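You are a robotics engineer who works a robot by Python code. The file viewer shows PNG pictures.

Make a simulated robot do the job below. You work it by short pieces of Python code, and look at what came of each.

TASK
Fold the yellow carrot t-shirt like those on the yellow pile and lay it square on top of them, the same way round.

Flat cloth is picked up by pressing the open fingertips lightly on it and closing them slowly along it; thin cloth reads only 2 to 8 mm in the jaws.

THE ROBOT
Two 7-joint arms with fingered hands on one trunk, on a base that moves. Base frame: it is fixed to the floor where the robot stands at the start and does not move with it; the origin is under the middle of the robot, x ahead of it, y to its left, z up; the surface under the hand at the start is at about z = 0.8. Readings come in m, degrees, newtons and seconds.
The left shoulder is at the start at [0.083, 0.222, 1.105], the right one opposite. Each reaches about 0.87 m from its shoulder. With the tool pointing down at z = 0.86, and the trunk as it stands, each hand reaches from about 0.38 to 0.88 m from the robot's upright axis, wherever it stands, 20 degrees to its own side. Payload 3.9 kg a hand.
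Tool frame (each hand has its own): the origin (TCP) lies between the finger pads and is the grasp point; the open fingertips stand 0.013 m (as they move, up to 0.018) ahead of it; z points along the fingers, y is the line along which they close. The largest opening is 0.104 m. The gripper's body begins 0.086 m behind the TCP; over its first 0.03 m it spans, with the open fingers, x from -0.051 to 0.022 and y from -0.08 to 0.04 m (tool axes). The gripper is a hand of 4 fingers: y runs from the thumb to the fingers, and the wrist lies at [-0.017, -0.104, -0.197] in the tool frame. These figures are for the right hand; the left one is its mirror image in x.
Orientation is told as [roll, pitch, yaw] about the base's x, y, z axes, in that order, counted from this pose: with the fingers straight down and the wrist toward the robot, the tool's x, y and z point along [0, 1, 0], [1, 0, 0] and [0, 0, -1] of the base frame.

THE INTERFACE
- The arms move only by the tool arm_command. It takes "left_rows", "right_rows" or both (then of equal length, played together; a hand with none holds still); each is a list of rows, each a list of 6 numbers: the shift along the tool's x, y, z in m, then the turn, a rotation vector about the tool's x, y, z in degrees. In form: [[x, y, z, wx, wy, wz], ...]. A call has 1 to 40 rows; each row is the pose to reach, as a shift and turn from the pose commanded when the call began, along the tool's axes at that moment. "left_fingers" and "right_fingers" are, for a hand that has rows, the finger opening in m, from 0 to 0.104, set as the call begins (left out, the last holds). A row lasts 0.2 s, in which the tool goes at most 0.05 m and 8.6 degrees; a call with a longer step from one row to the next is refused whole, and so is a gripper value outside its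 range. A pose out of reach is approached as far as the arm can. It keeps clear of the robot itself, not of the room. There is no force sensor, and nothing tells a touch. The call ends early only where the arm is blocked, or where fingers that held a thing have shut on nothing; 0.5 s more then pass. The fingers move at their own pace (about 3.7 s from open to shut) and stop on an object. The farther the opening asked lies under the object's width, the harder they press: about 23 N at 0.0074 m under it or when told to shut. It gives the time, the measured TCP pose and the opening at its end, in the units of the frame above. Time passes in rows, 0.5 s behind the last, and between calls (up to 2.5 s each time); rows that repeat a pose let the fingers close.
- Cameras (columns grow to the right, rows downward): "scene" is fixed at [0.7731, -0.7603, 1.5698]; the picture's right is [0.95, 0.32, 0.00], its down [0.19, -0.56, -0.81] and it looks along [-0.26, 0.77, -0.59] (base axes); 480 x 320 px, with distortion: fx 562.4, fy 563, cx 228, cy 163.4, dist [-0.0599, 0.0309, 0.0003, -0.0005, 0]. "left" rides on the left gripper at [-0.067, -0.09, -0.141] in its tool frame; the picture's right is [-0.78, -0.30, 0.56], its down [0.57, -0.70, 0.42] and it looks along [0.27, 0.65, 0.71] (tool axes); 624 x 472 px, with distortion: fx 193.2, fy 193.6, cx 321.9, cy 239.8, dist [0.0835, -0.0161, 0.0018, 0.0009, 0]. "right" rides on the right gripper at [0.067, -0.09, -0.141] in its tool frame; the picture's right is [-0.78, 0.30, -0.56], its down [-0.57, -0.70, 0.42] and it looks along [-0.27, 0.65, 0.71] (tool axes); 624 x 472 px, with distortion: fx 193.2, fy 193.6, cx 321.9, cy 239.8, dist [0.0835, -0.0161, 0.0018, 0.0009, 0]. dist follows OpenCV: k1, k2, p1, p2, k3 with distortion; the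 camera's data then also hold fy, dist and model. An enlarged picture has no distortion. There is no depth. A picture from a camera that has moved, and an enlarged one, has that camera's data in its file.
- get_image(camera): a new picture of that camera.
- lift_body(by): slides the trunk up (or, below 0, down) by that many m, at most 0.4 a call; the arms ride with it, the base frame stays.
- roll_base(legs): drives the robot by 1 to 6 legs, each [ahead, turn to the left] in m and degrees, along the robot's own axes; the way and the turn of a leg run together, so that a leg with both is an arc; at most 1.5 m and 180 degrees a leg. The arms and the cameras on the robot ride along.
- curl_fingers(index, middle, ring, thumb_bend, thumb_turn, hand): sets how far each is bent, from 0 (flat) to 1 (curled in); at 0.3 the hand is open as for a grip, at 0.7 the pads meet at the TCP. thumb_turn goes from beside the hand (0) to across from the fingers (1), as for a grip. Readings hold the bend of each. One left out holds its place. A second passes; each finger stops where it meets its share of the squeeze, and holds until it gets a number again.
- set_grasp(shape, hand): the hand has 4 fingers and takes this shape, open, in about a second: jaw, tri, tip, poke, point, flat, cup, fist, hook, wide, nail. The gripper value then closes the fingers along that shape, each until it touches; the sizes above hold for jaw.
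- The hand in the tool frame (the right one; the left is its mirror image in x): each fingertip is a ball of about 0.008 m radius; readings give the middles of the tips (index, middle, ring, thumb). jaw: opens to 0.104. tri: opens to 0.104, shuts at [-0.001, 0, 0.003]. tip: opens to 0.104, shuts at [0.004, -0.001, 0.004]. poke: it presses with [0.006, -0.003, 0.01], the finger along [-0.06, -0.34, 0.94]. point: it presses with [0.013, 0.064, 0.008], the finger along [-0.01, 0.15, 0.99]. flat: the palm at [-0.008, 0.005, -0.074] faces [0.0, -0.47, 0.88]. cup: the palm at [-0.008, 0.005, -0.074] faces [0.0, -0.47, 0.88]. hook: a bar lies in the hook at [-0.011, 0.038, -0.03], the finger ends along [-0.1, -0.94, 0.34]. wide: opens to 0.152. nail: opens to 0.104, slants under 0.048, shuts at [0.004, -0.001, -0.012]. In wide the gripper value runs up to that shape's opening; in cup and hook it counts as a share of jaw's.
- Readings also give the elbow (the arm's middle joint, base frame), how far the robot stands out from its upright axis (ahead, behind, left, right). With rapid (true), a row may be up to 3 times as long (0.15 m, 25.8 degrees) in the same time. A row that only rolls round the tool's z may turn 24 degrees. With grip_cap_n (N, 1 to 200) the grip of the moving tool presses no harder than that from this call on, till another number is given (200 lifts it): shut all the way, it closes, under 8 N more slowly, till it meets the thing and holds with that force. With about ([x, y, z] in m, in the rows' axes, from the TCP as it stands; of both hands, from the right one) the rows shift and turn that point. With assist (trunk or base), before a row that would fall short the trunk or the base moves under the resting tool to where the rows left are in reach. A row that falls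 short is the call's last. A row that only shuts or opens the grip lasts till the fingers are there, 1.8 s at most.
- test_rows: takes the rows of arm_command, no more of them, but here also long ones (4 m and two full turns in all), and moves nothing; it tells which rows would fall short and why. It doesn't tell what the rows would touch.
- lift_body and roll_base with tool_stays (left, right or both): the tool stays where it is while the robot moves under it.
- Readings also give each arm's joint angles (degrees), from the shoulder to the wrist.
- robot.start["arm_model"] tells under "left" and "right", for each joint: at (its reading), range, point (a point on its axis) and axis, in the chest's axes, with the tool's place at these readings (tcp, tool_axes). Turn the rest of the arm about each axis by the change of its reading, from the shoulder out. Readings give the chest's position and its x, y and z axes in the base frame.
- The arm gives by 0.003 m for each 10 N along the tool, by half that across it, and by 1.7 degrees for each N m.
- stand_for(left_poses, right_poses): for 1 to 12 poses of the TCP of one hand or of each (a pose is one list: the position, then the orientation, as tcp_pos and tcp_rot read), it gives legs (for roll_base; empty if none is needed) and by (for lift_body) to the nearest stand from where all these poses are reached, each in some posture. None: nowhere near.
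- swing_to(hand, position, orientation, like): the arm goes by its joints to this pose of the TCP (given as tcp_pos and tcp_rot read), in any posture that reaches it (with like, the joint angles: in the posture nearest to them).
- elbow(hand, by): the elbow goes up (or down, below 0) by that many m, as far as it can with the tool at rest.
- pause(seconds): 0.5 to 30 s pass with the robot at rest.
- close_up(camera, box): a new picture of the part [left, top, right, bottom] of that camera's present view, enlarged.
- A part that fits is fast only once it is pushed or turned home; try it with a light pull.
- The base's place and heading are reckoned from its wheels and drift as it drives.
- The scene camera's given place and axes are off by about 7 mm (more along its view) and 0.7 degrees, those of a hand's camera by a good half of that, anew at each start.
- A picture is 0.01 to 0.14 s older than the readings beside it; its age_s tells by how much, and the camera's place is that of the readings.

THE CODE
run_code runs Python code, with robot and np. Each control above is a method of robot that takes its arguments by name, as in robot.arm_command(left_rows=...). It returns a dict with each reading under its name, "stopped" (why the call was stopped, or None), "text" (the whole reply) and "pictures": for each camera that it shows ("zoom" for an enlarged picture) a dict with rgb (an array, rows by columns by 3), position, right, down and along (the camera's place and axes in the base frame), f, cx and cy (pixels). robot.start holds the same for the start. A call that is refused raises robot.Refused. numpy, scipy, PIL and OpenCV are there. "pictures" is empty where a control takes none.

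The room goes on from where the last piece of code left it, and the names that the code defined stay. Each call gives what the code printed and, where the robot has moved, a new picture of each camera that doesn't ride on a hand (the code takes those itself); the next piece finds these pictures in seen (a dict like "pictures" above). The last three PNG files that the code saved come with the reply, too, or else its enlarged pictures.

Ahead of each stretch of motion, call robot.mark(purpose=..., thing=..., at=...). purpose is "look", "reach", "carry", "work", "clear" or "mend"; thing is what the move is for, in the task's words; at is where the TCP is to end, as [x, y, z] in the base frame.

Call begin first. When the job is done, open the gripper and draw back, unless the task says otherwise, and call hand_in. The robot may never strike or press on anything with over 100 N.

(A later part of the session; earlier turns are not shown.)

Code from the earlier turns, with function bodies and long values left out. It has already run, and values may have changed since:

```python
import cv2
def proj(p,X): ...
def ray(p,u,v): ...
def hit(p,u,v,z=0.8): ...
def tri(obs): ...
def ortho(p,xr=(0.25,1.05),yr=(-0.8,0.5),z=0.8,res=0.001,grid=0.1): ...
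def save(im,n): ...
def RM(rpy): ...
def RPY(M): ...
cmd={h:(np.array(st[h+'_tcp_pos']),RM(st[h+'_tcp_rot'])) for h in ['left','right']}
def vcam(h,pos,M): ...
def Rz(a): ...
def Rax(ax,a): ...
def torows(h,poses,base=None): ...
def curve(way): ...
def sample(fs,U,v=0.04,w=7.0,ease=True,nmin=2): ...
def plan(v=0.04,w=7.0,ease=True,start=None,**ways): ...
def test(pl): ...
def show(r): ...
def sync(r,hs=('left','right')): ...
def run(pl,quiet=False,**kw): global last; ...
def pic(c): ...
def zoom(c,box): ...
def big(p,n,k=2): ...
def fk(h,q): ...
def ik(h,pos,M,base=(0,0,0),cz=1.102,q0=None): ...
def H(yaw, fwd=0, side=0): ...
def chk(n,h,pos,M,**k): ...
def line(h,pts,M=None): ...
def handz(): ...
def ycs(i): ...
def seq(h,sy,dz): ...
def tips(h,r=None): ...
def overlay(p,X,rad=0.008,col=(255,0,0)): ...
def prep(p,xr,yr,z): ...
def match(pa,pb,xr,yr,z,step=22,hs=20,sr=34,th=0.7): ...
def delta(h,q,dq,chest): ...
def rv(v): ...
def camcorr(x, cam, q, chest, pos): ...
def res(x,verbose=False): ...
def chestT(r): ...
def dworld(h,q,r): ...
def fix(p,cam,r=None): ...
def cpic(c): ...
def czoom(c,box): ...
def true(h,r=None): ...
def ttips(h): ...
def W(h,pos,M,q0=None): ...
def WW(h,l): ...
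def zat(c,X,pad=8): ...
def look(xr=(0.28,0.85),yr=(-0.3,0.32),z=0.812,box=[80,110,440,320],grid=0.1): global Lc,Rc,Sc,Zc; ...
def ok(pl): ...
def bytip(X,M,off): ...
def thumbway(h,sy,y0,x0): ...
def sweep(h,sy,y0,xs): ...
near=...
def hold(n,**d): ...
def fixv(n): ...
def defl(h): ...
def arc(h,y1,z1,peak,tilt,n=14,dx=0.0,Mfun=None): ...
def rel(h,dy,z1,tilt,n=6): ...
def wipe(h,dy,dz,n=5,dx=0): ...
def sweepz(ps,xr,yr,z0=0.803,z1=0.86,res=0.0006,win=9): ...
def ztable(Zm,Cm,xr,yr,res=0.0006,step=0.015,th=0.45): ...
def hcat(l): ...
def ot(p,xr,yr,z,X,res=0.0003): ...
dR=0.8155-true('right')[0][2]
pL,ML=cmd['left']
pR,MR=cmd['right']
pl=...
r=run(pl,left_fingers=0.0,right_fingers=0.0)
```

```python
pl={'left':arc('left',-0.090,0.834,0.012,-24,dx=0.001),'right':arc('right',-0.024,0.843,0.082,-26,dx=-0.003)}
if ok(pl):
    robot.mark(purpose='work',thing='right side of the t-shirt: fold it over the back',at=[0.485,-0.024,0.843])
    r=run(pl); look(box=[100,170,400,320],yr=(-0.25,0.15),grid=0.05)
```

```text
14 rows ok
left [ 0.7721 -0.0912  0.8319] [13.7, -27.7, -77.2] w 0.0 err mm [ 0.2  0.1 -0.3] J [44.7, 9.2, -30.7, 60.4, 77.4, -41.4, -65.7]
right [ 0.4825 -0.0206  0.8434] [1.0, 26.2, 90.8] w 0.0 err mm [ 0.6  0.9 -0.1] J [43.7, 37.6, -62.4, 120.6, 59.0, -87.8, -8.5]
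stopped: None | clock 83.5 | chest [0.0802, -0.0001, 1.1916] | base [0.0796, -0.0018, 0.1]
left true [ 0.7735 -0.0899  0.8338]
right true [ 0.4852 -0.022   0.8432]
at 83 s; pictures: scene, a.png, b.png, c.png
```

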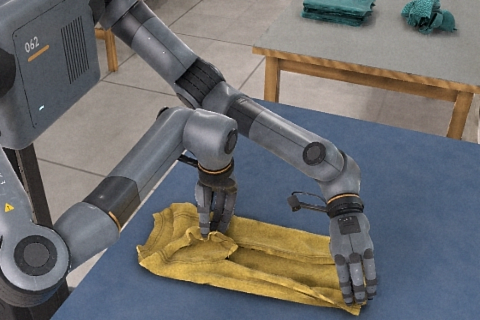

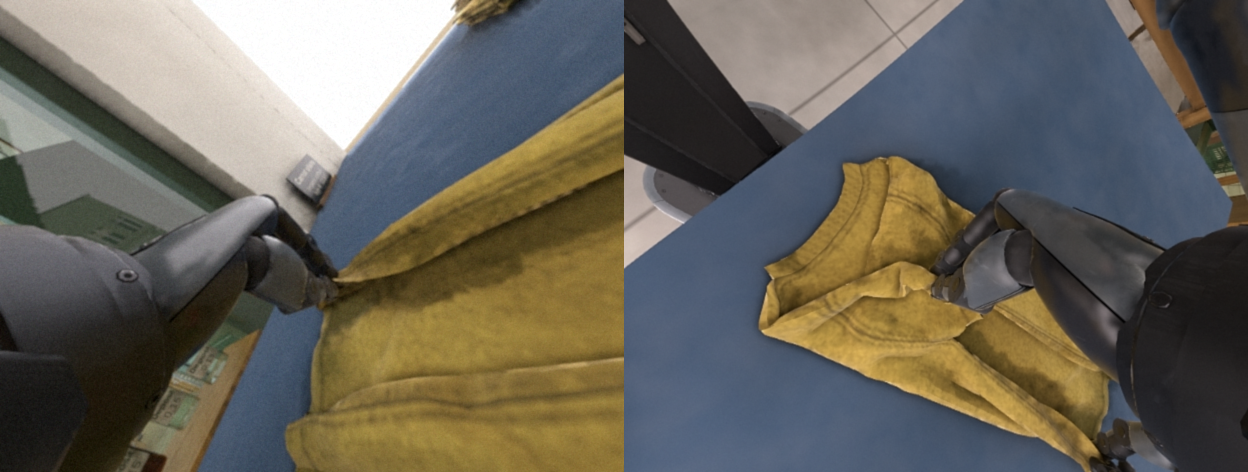

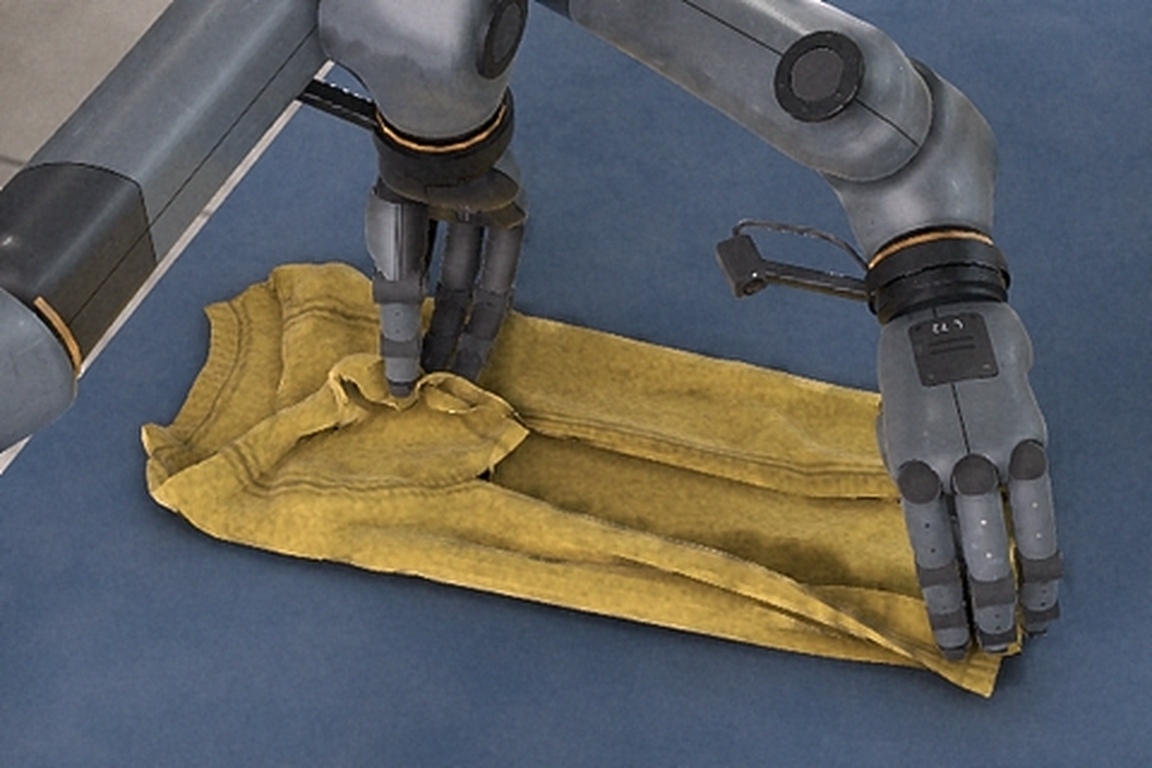

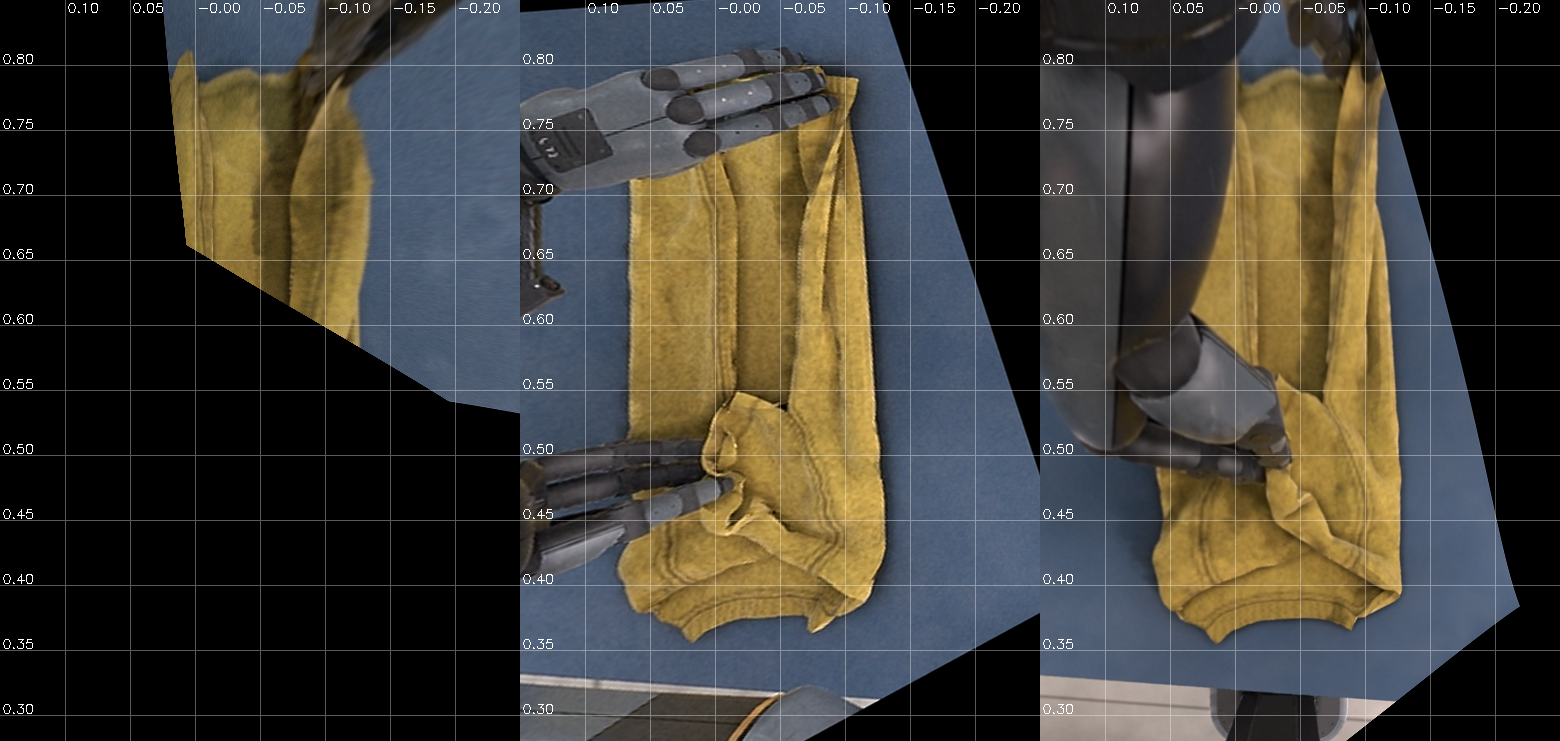

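```python
pl=plan(left=[(cmd['left'][0]+[0.001,0.016,0.001],cmd['left'][1])],right=[(cmd['right'][0]+[-0.004,0.026,-0.001],cmd['right'][1])],v=0.012)
if ok(pl):
    r=run(pl); look(box=[100,170,400,320],yr=(-0.25,0.15),grid=0.05)
    save(hcat([czoom('scene',[310,250,400,320])['rgb'],czoom('scene',[130,200,260,295])['rgb']]),'a.png')
```

```text
4 rows ok
left [ 0.7737 -0.0746  0.8328] [13.7, -27.7, -77.2] w 0.0 err mm [ 0.8  0.7 -0.4] J [44.9, 12.8, -33.2, 61.8, 81.7, -40.6, -66.1]
right [0.4781 0.0053 0.8422] [1.0, 26.4, 90.9] w 0.0 err mm [ 0.2  0.8 -0.3] J [45.3, 33.3, -64.3, 118.1, 57.7, -88.2, -6.3]
stopped: None | clock 84.5 | chest [0.0804, 0.0004, 1.1923] | base [0.0796, -0.0018, 0.1]
left true [ 0.7751 -0.0732  0.8349]
right true [0.4809 0.0041 0.842 ]
at 85 s; pictures: scene, b.png, c.png, a.png
```

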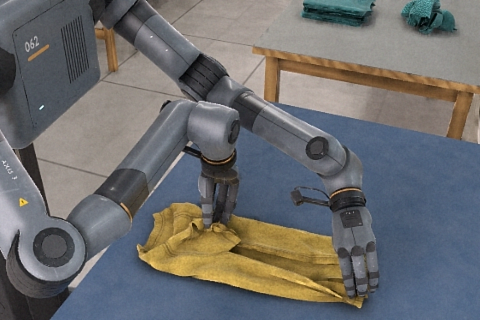

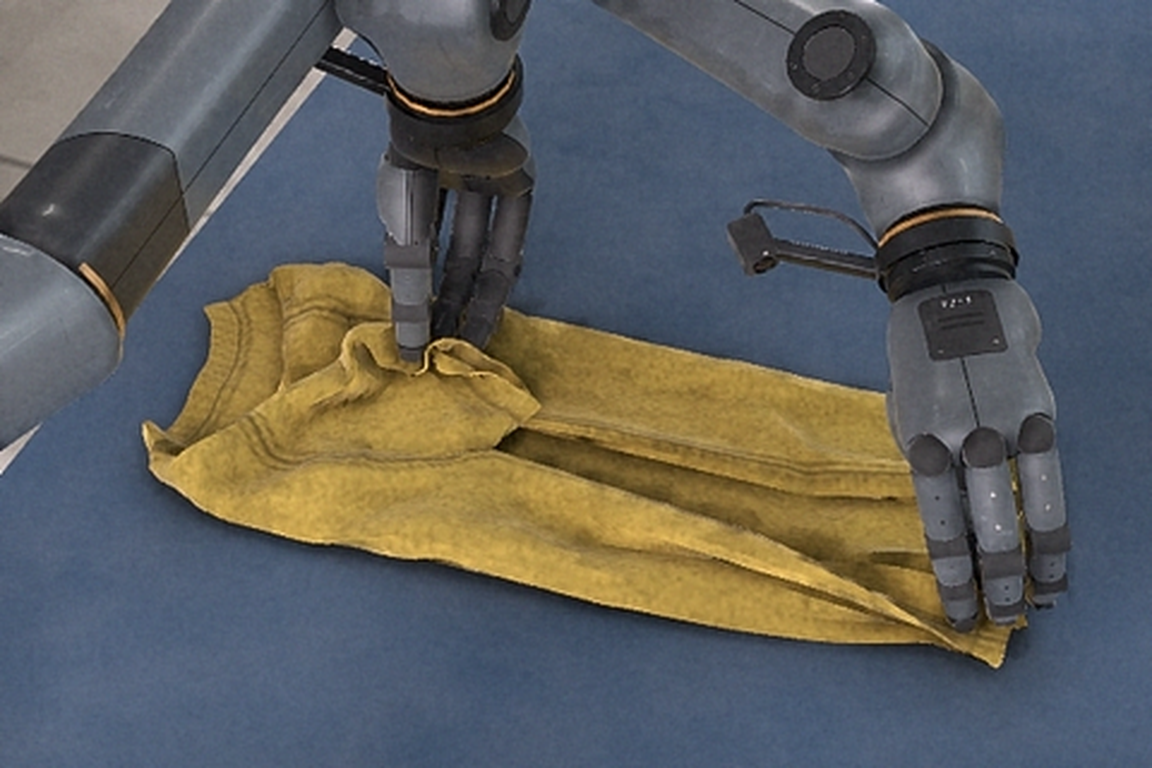

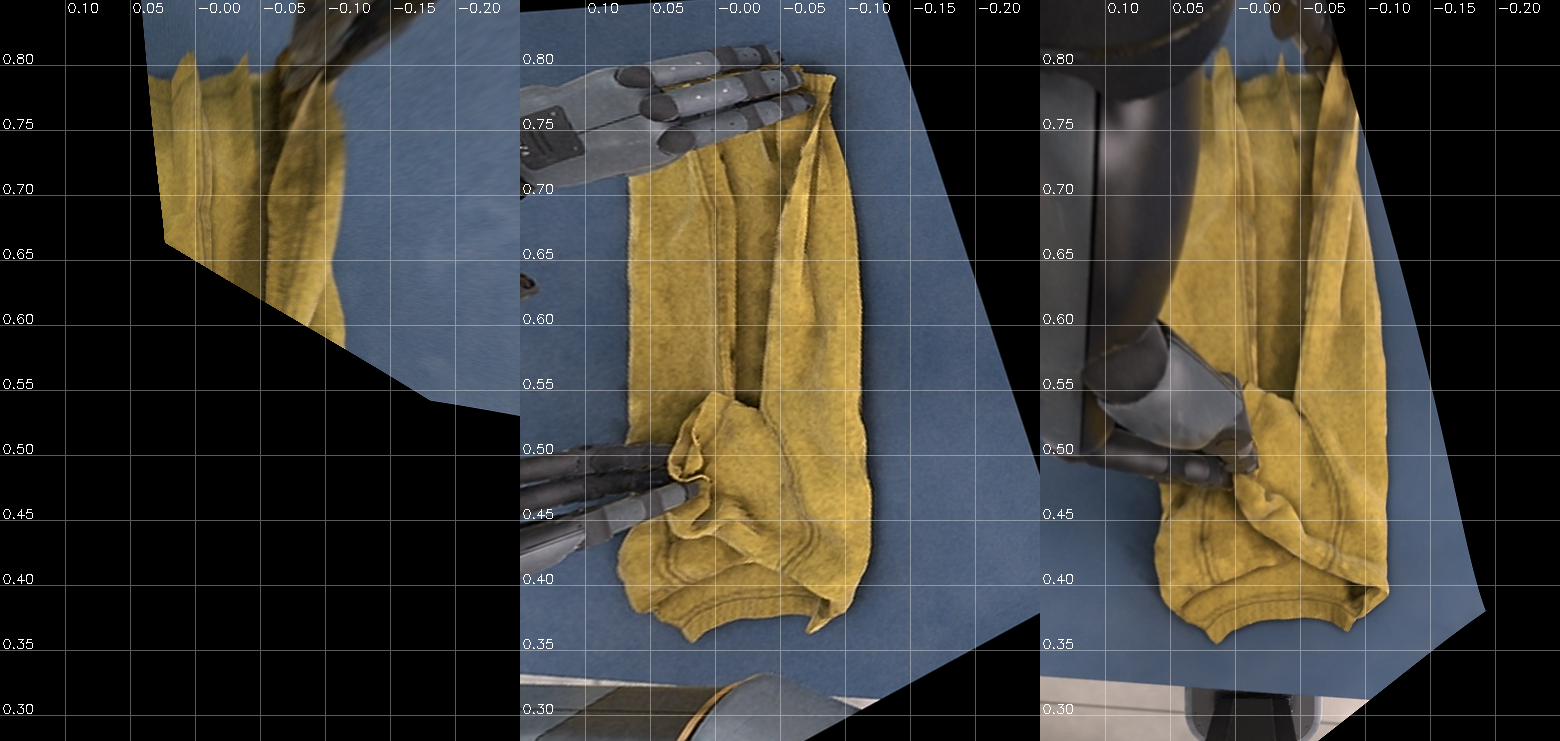

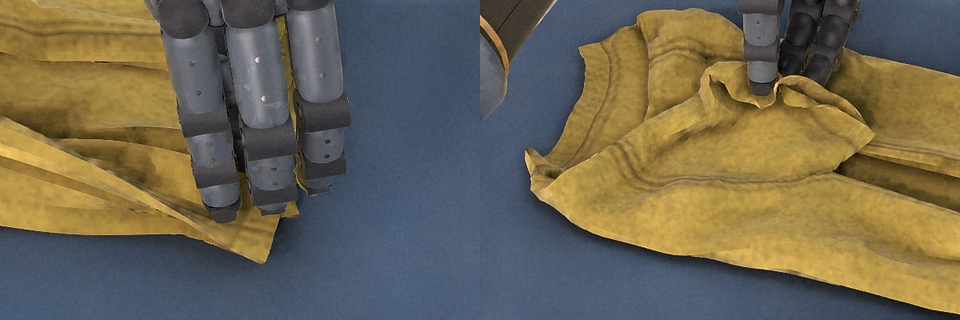

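```python
pl={'left':rel('left',0.03,0.833,26),'right':rel('right',0.03,0.843,34)}
if ok(pl):
    r=run(pl,left_fingers=0.034,right_fingers=0.034); look(box=[100,170,400,320],yr=(-0.25,0.15),grid=0.05)
    save(near(0.07),'a.png'); print(np.round(ttips('left'),4),np.round(ttips('right'),4),sep='\n')
```

```text
6 rows ok
left [ 0.774  -0.0458  0.831 ] [19.3, -2.7, -78.6] w 0.0343 err mm [ 0.4 -0.4 -0.1] J [51.5, 15.7, -46.4, 65.6, 56.9, -49.4, -42.7]
right [0.4785 0.0376 0.8437] [1.1, -8.1, 90.6] w 0.0346 err mm [ 0.9  0.2 -0.2] J [27.5, 41.3, -51.6, 123.2, 66.6, -59.2, -24.9]
stopped: None | clock 86.3 | chest [0.0804, 0.0, 1.1924] | base [0.0796, -0.0018, 0.1]
left true [ 0.7757 -0.0436  0.8329]
right true [0.4818 0.0344 0.843 ]
[[ 0.7736 -0.0691  0.8275]
 [ 0.7923 -0.0661  0.8337]
 [ 0.811  -0.0613  0.8436]
 [ 0.7718 -0.0181  0.8296]]
[[0.4725 0.0602 0.8426]
 [0.493  0.0587 0.8427]
 [0.5137 0.0593 0.8464]
 [0.4818 0.0089 0.8366]]
at 86 s; pictures: scene, b.png, c.png, a.png
```

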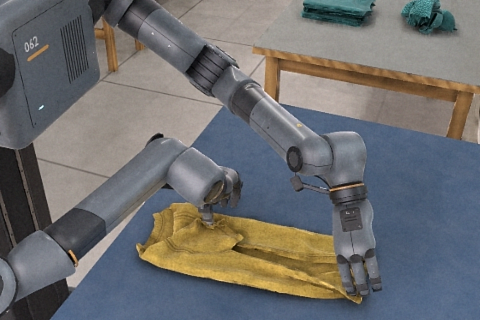

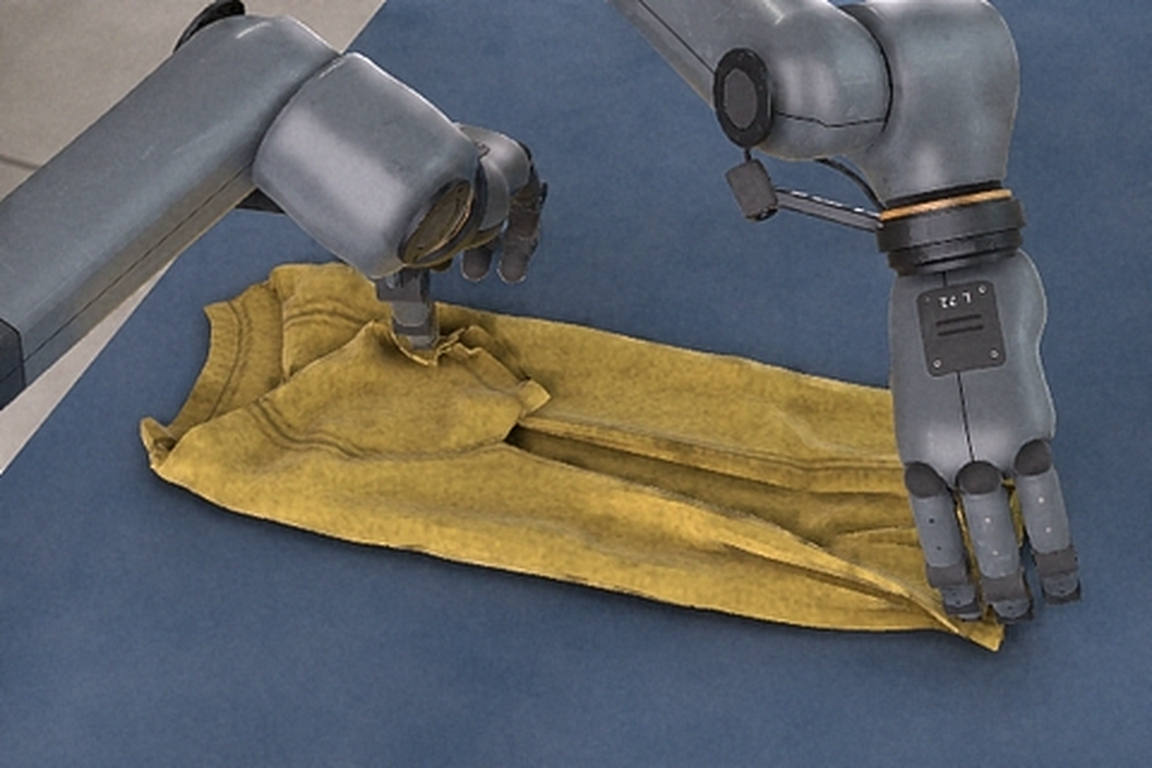

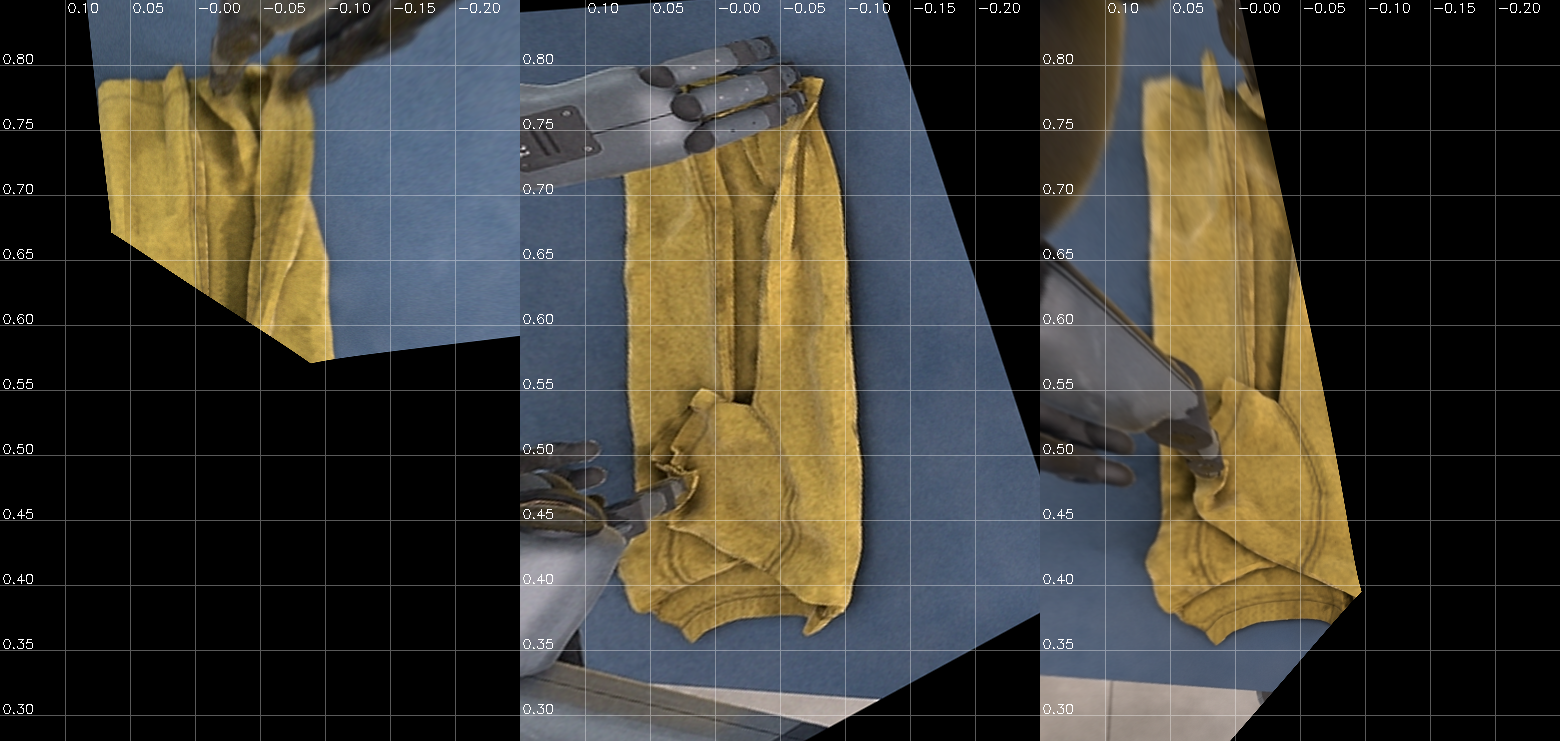

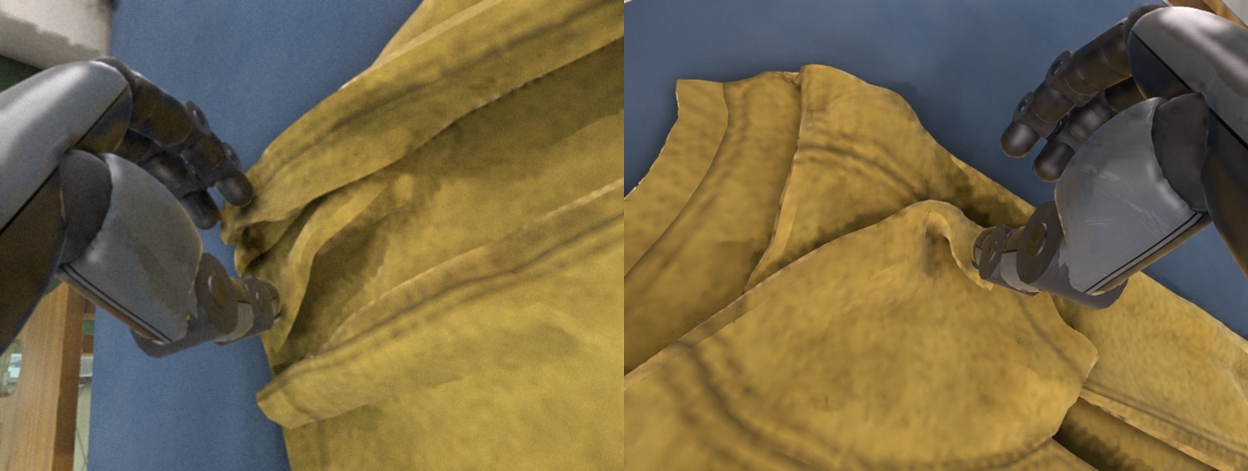

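```python
p1={'left':[(cmd['left'][0]+d,cmd['left'][1]) for d in np.array([[0,0,0.005],[0,0.002,0.014],[0,0.008,0.026],[-0.002,0.018,0.038]])],
    'right':[(cmd['right'][0]+d,cmd['right'][1]) for d in np.array([[0,0.006,0.003],[0,0.017,0.004],[0,0.029,0.005],[0.002,0.037,0.012]])]}
p2=plan(start={h:q[-1] for h,q in p1.items()},left=WW('left',[([0.77,0.04,0.89],H(-52,10)),([0.765,0.06,0.885],H(-22,0))]),right=WW('right',[([0.52,0.04,0.895],H(78,0,4)),([0.66,-0.065,0.905],H(48,0)),([0.765,-0.08,0.885],H(22,0))]),v=0.04)
pl={h:p1[h]+p2[h] for h in p1}
if ok(pl):
    robot.mark(purpose='reach',thing='hem end of the t-shirt',at=[0.77,-0.07,0.825])
    r=run(pl,left_fingers=0.04,right_fingers=0.04); look(box=[100,170,400,320],yr=(-0.22,0.18),grid=0.05)
    X=[[x,y,0.815] for x in (0.68,0.82) for y in (-0.12,0.09)]
    zl,zr=zat('left',X),zat('right',X); save(hcat([zl['rgb'],zr['rgb']]),'a.png')
```

```text
17 rows ok
left [0.7647 0.058  0.8828] [-0.2, -0.3, -22.0] w 0.0394 err mm [ 0.6 -0.4 -0.7] J [41.6, 20.7, -34.9, 82.8, 28.1, -68.7, 21.7]
right [ 0.765  -0.0731  0.8857] [0.9, 0.4, 22.4] w 0.0398 err mm [ 0.8  0.7 -1.3] J [45.4, 29.9, -42.8, 84.9, 37.5, -65.0, 26.6]
stopped: None | clock 90.1 | chest [0.0804, 0.0, 1.1924] | base [0.0796, -0.0018, 0.1]
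left true [0.7659 0.0599 0.8845]
right true [ 0.7659 -0.0793  0.8837]
at 90 s; pictures: scene, b.png, c.png, a.png
```

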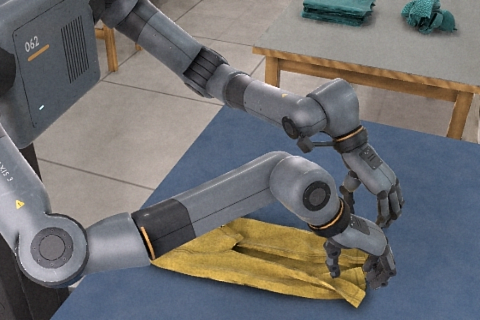

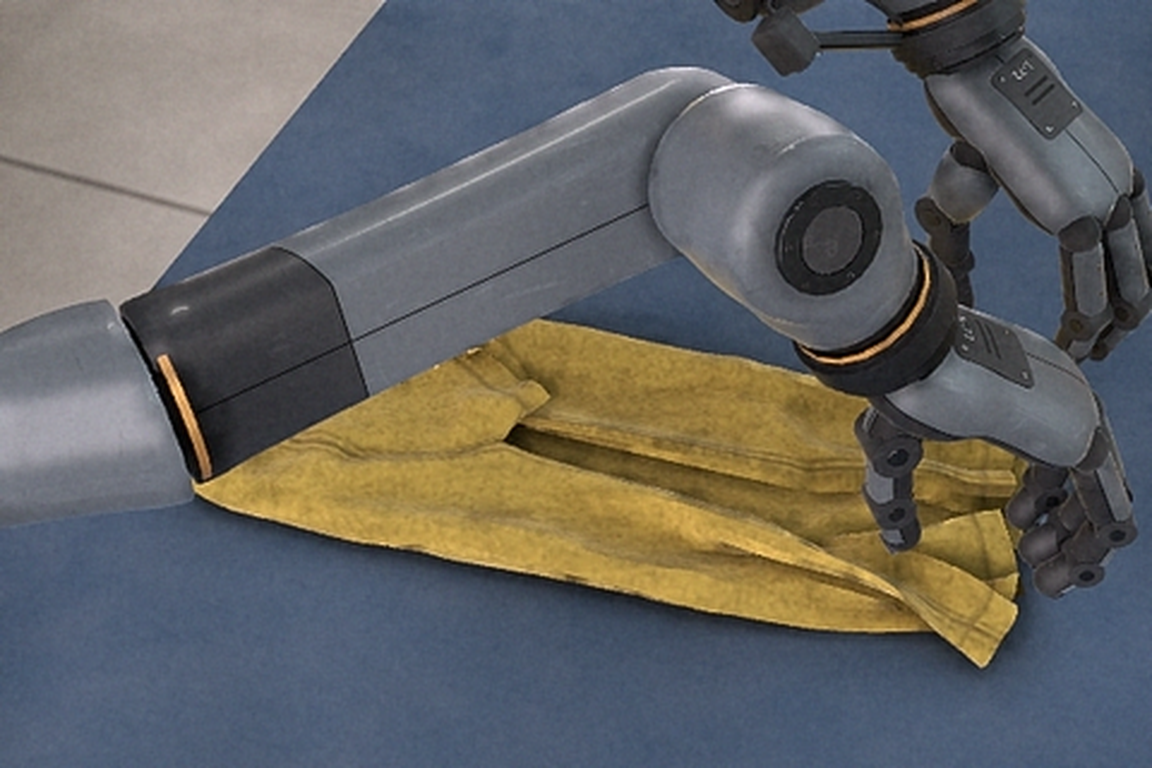

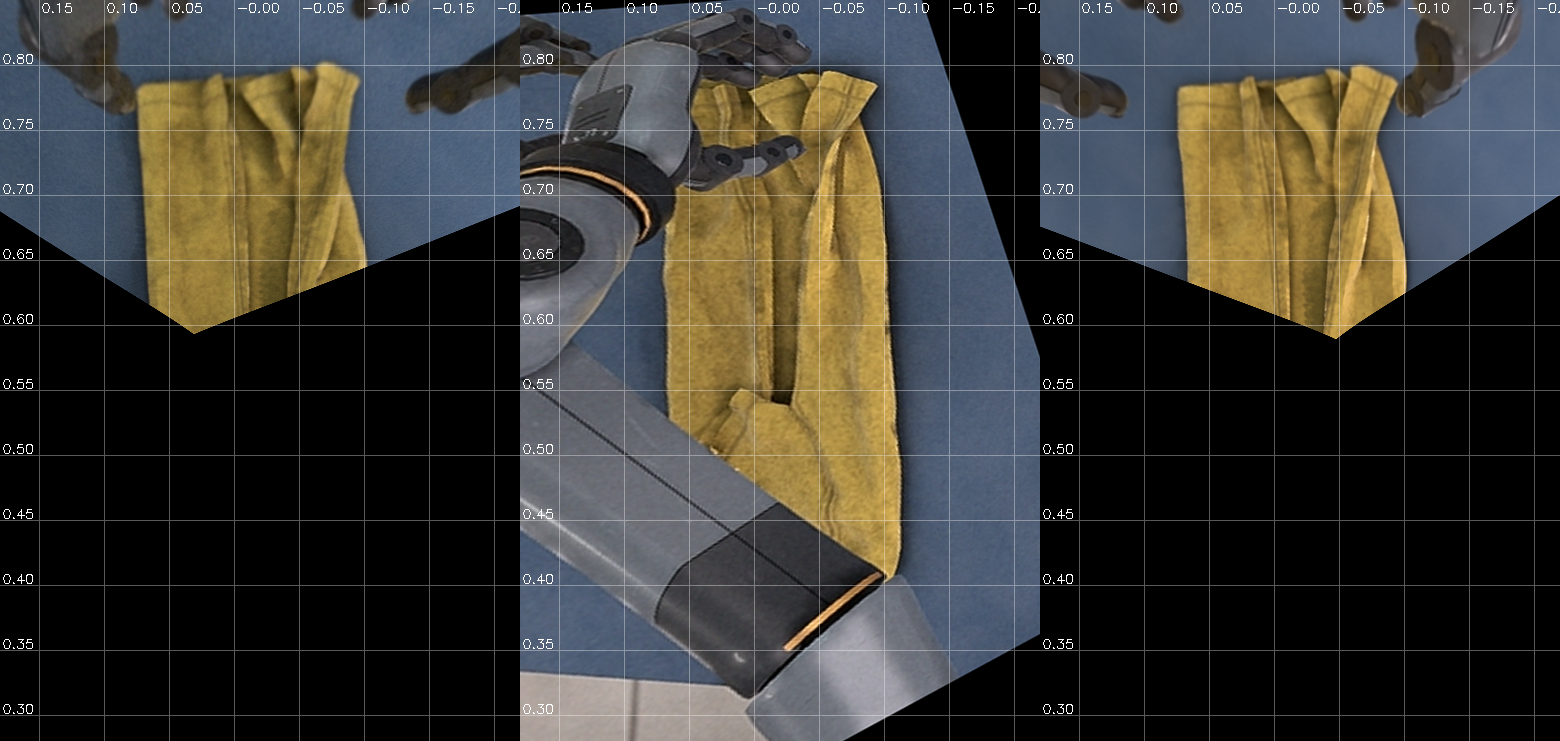

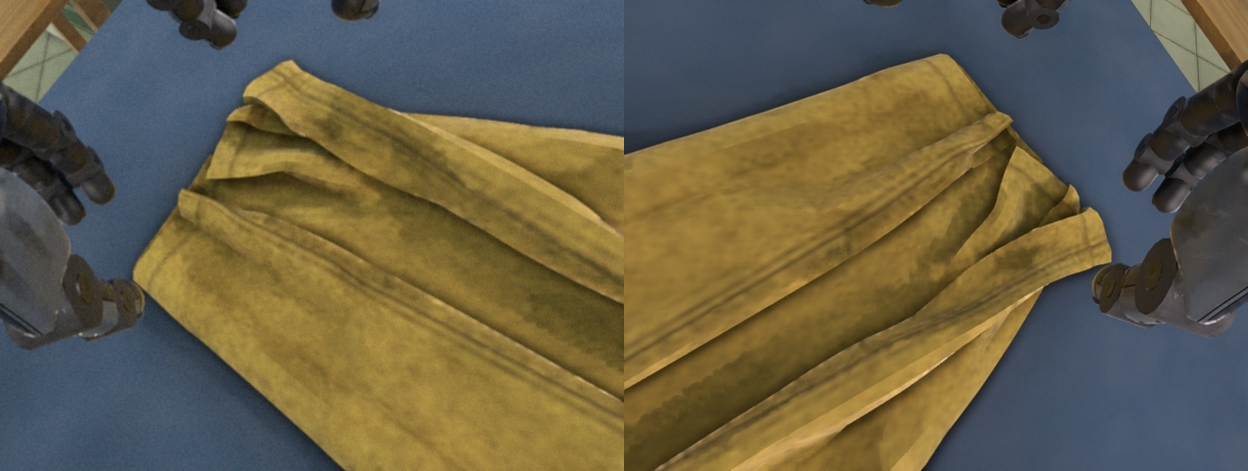

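```python
TH3=[0,-0.0215,0.004]; Mw=H(85,5,24)
p1=plan(left=WW('left',[([0.755,0.135,0.89],H(-22))]),right=[W('right',*bytip([0.778,-0.085,0.85],Mw,TH3)),W('right',*bytip([0.778,-0.084,0.8125],Mw,TH3))],v=0.016,w=8)
if ok(p1):
    robot.mark(purpose='mend',thing='pleated right hem corner',at=[0.779,-0.14,0.82])
    r=run(p1,right_fingers=0.026); print(np.round(ttips('right'),4))
    save(hcat([zat('right',[[x,y,0.815] for x in (0.72,0.82) for y in (-0.13,0.0)])['rgb'],czoom('scene',[310,250,400,320])['rgb']]),'a.png')
```

```text
13 rows right hand would fall short: row 12, 13 (row 12: the arm is stretched; short by 0.007 m and 0.0 degrees; the last pose is in reach with the trunk moved by -0.05 m; with assist the robot looks for a place from which the rows are in reach)
left fingertips at the last pose, as now bent (base frame): [[0.777, 0.114, 0.884], [0.785, 0.133, 0.884], [0.792, 0.152, 0.887], [0.728, 0.144, 0.885]]
right fingertips at the last pose, as now bent (base frame): [[0.776, -0.031, 0.841], [0.796, -0.034, 0.841], [0.816, -0.038, 0.846], [0.78, -0.084, 0.818]]
at 90 s; pictures: scene
```

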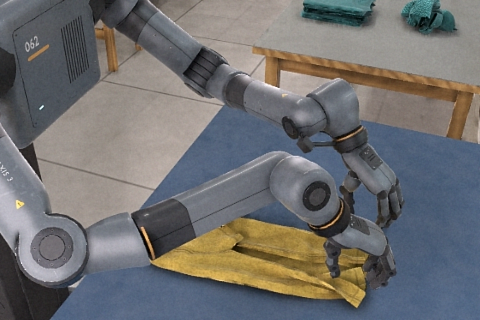

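```python
Mw=H(77,12,22)
p1=plan(left=WW('left',[([0.755,0.135,0.89],H(-22))]),right=[W('right',*bytip([0.778,-0.085,0.85],Mw,TH3)),W('right',*bytip([0.778,-0.084,0.8125],Mw,TH3))],v=0.016,w=8)
if ok(p1):
    robot.mark(purpose='mend',thing='pleated right hem corner',at=[0.779,-0.14,0.82])
    r=run(p1,right_fingers=0.026); print(np.round(ttips('right'),4))
    save(hcat([zat('right',[[x,y,0.815] for x in (0.72,0.82) for y in (-0.13,0.0)])['rgb'],cv2.resize(czoom('scene',[310,250,400,320])['rgb'],(707,471))]),'a.png')
```

```text
12 rows ok
left [0.7543 0.1338 0.8873] [-0.1, -0.3, -22.1] w 0.0394 err mm [ 0.1  0.4 -0.9] J [36.2, 29.3, -30.0, 90.0, 34.0, -69.3, 16.5]
right [ 0.7826 -0.0579  0.832 ] [-6.3, -24.8, 76.3] w 0.0252 err mm [0.1 0.8 0.2] J [48.1, 24.7, -30.1, 54.3, 98.6, -55.9, -75.5]
stopped: None | clock 92.8 | chest [0.0799, 0.0002, 1.1924] | base [0.0796, -0.0018, 0.1]
[[ 0.7789 -0.0419  0.8294]
 [ 0.7983 -0.0486  0.8318]
 [ 0.8162 -0.0554  0.8375]
 [ 0.7782 -0.0832  0.8144]]
at 93 s; pictures: scene, a.png
```

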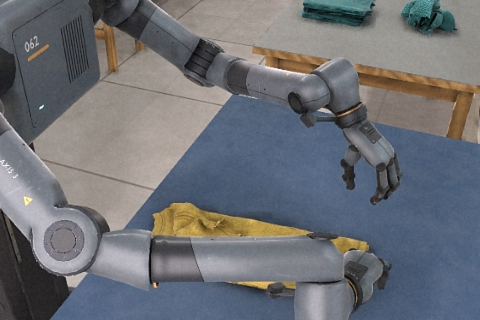

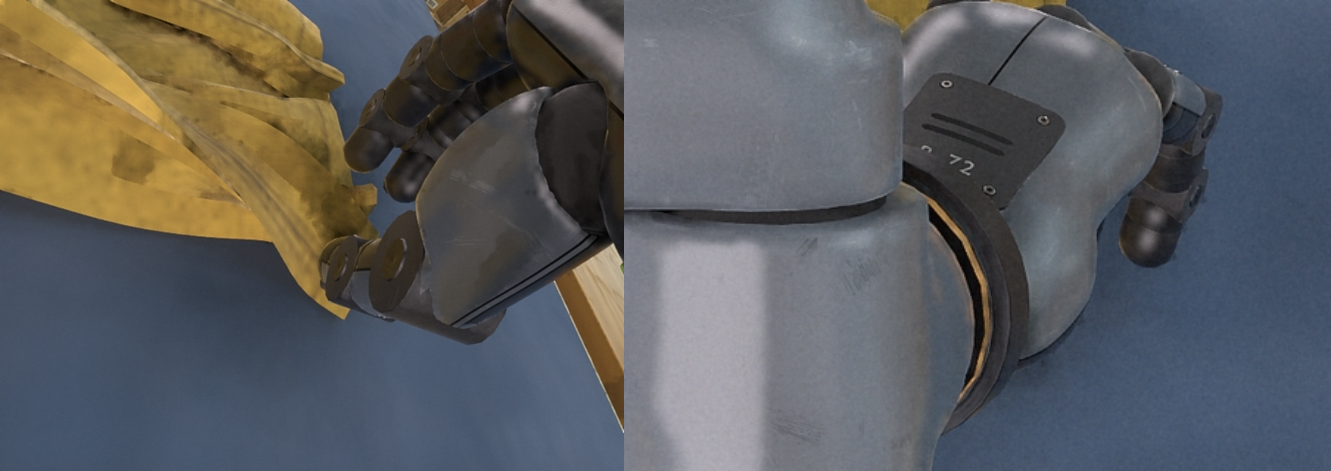

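```python
pR,MR=cmd['right']
pl={'right':[(pR+[0.002*k,-0.078*k,-0.0035],MR) for k in (0,0.06,0.2,0.38,0.56,0.74,0.9,1)]}
if ok(pl):
    r=run(pl); print(np.round(ttips('right'),4)); look(xr=(0.5,0.85),box=[200,170,400,320],yr=(-0.22,0.12),grid=0.05)
    save(hcat([zat('left',[[x,y,0.815] for x in (0.68,0.82) for y in (-0.19,0.08)])['rgb'],zat('right',[[x,y,0.815] for x in (0.68,0.82) for y in (-0.19,0.0)])['rgb']]),'a.png')
```

```text
8 rows ok
left [0.7535 0.1341 0.8881] [-0.2, -0.4, -22.0] w 0.0394 err mm [-0.7  0.7 -0.1] J [36.2, 29.3, -30.0, 90.1, 34.0, -69.4, 16.6]
right [ 0.7849 -0.1339  0.832 ] [-6.5, -24.9, 76.4] w 0.0274 err mm [0.4 2.8 3.7] J [47.9, 28.7, -24.7, 48.7, 101.9, -63.4, -83.0]
stopped: None | clock 95.1 | chest [0.0791, 0.0006, 1.1924] | base [0.0796, -0.0018, 0.1]
[[ 0.7801 -0.1181  0.8289]
 [ 0.7995 -0.1248  0.8313]
 [ 0.8174 -0.1316  0.8369]
 [ 0.7794 -0.1599  0.8154]]
left true [0.7545 0.1358 0.89  ]
right true [ 0.7833 -0.1412  0.825 ]
at 95 s; pictures: scene, b.png, c.png, a.png
```

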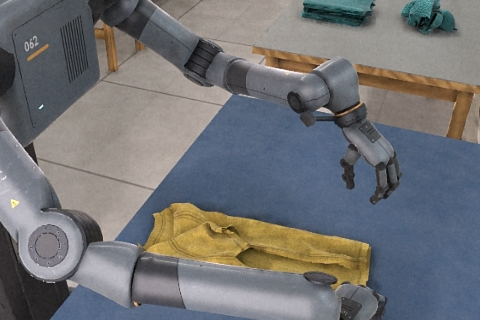

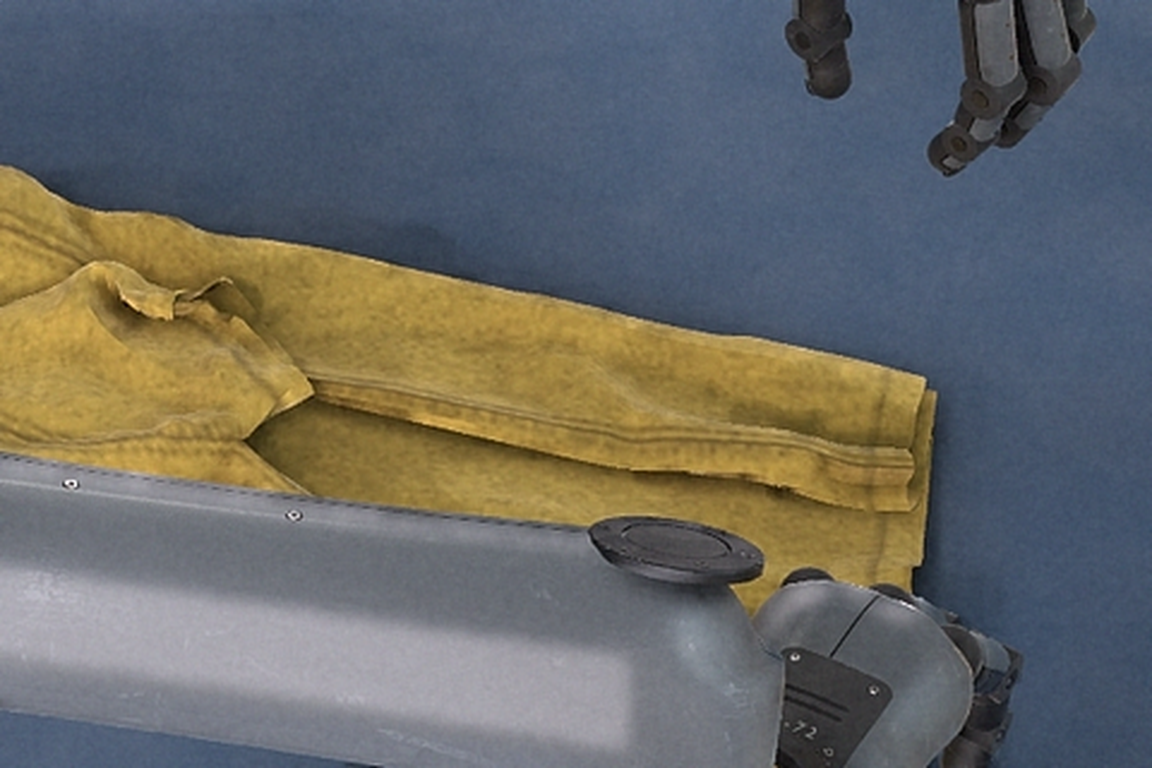

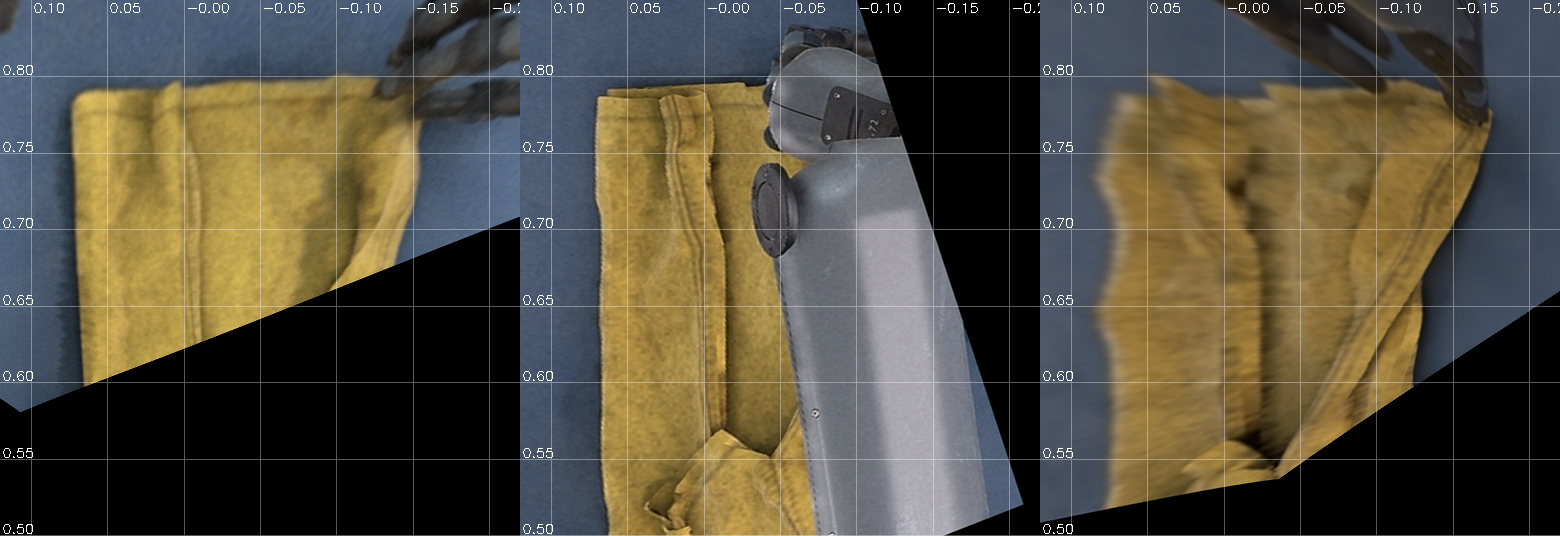

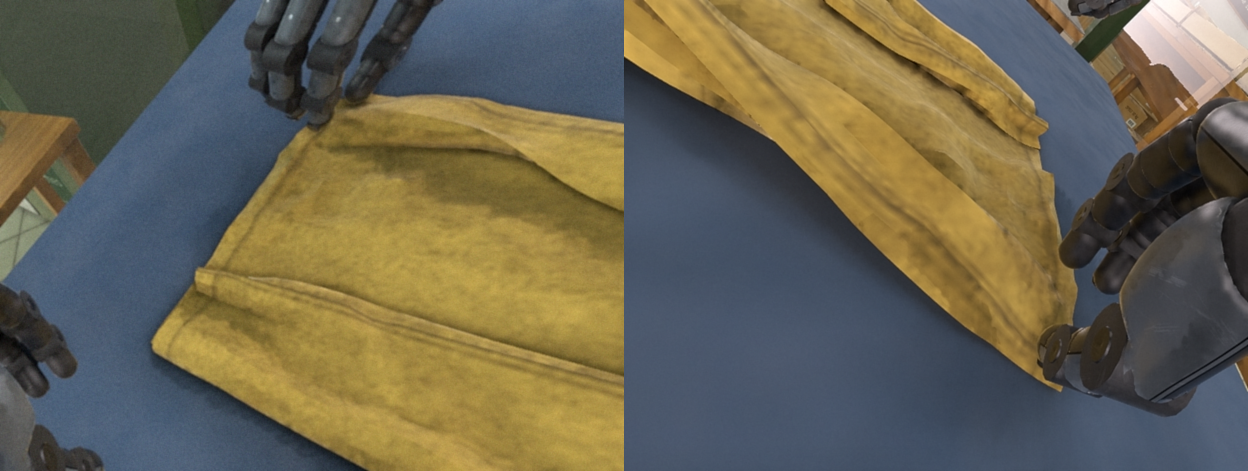

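```python
M2=H(82,9,0); th=np.array([0.7785,-0.161,0.8135])
pl=plan(right=[W('right',*bytip(th,M2,[0,-0.020,0.004]))],v=0.012,w=7)
if ok(pl):
    r=run(pl,right_fingers=0.023); print(np.round(ttips('right'),4))
    save(hcat([zat('left',[[x,y,0.815] for x in (0.70,0.82) for y in (-0.19,-0.05)])['rgb'],near()[:,624:]]),'a.png')
```

```text
6 rows ok
left [0.754  0.1339 0.8879] [-0.1, -0.3, -22.0] w 0.0394 err mm [-0.2  0.5 -0.3] J [36.2, 29.3, -30.0, 90.1, 34.0, -69.4, 16.6]
right [ 0.7819 -0.1332  0.8238] [-8.5, -1.9, 82.2] w 0.0235 err mm [0.5 1.3 0.6] J [53.8, 29.2, -38.9, 54.3, 85.2, -64.7, -69.3]
stopped: None | clock 96.8 | chest [0.0798, 0.0001, 1.1926] | base [0.0796, -0.0018, 0.1]
[[ 0.7758 -0.1202  0.8132]
 [ 0.7959 -0.123   0.8167]
 [ 0.8144 -0.1244  0.8244]
 [ 0.7787 -0.1623  0.815 ]]
at 97 s; pictures: scene, a.png
```

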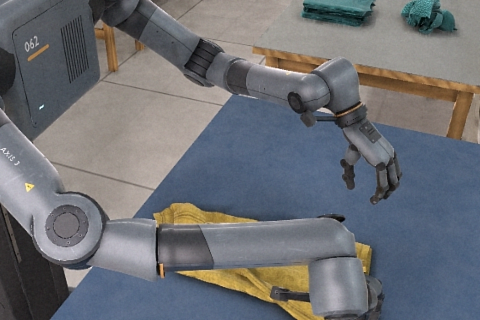

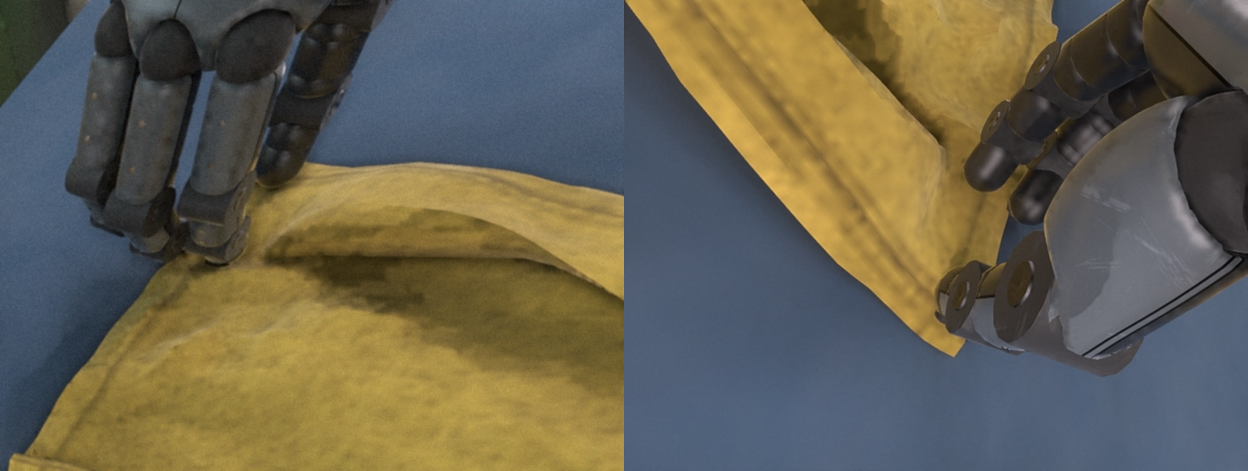

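```python
pR,MR=cmd['right']
r=run({'right':[(pR+[-0.001,0.006*k,-0.0025],MR) for k in (0.3,0.6,0.9,1,1)]},right_fingers=0.0); print(r['right_fingertips'],np.round(ttips('right'),4))
save(hcat([zat('left',[[x,y,0.815] for x in (0.70,0.82) for y in (-0.19,-0.05)])['rgb'],near()[:,624:]]),'a.png')
```

```text
left [0.7536 0.1338 0.8881] [-0.1, -0.3, -22.0] w 0.0394 err mm [-0.6  0.4 -0.1] J [36.2, 29.3, -30.0, 90.1, 34.0, -69.4, 16.6]
right [ 0.7805 -0.1272  0.8234] [-8.6, -2.1, 82.3] w 0.0 err mm [0.1 1.3 2.7] J [53.7, 28.9, -39.1, 54.8, 84.9, -64.3, -68.7]
stopped: None | clock 98.3 | chest [0.0793, 0.0001, 1.1925] | base [0.0796, -0.0018, 0.1]
[[0.0074, 0.0052, 0.0044], [-0.011, 0.0053, 0.0051], [-0.0285, 0.0007, -0.0008], [-0.001, -0.0076, 0.0043]] [[ 0.7741 -0.1277  0.8128]
 [ 0.7922 -0.1302  0.815 ]
 [ 0.8078 -0.1372  0.8235]
 [ 0.7806 -0.1415  0.8139]]
at 98 s; pictures: scene, a.png
```

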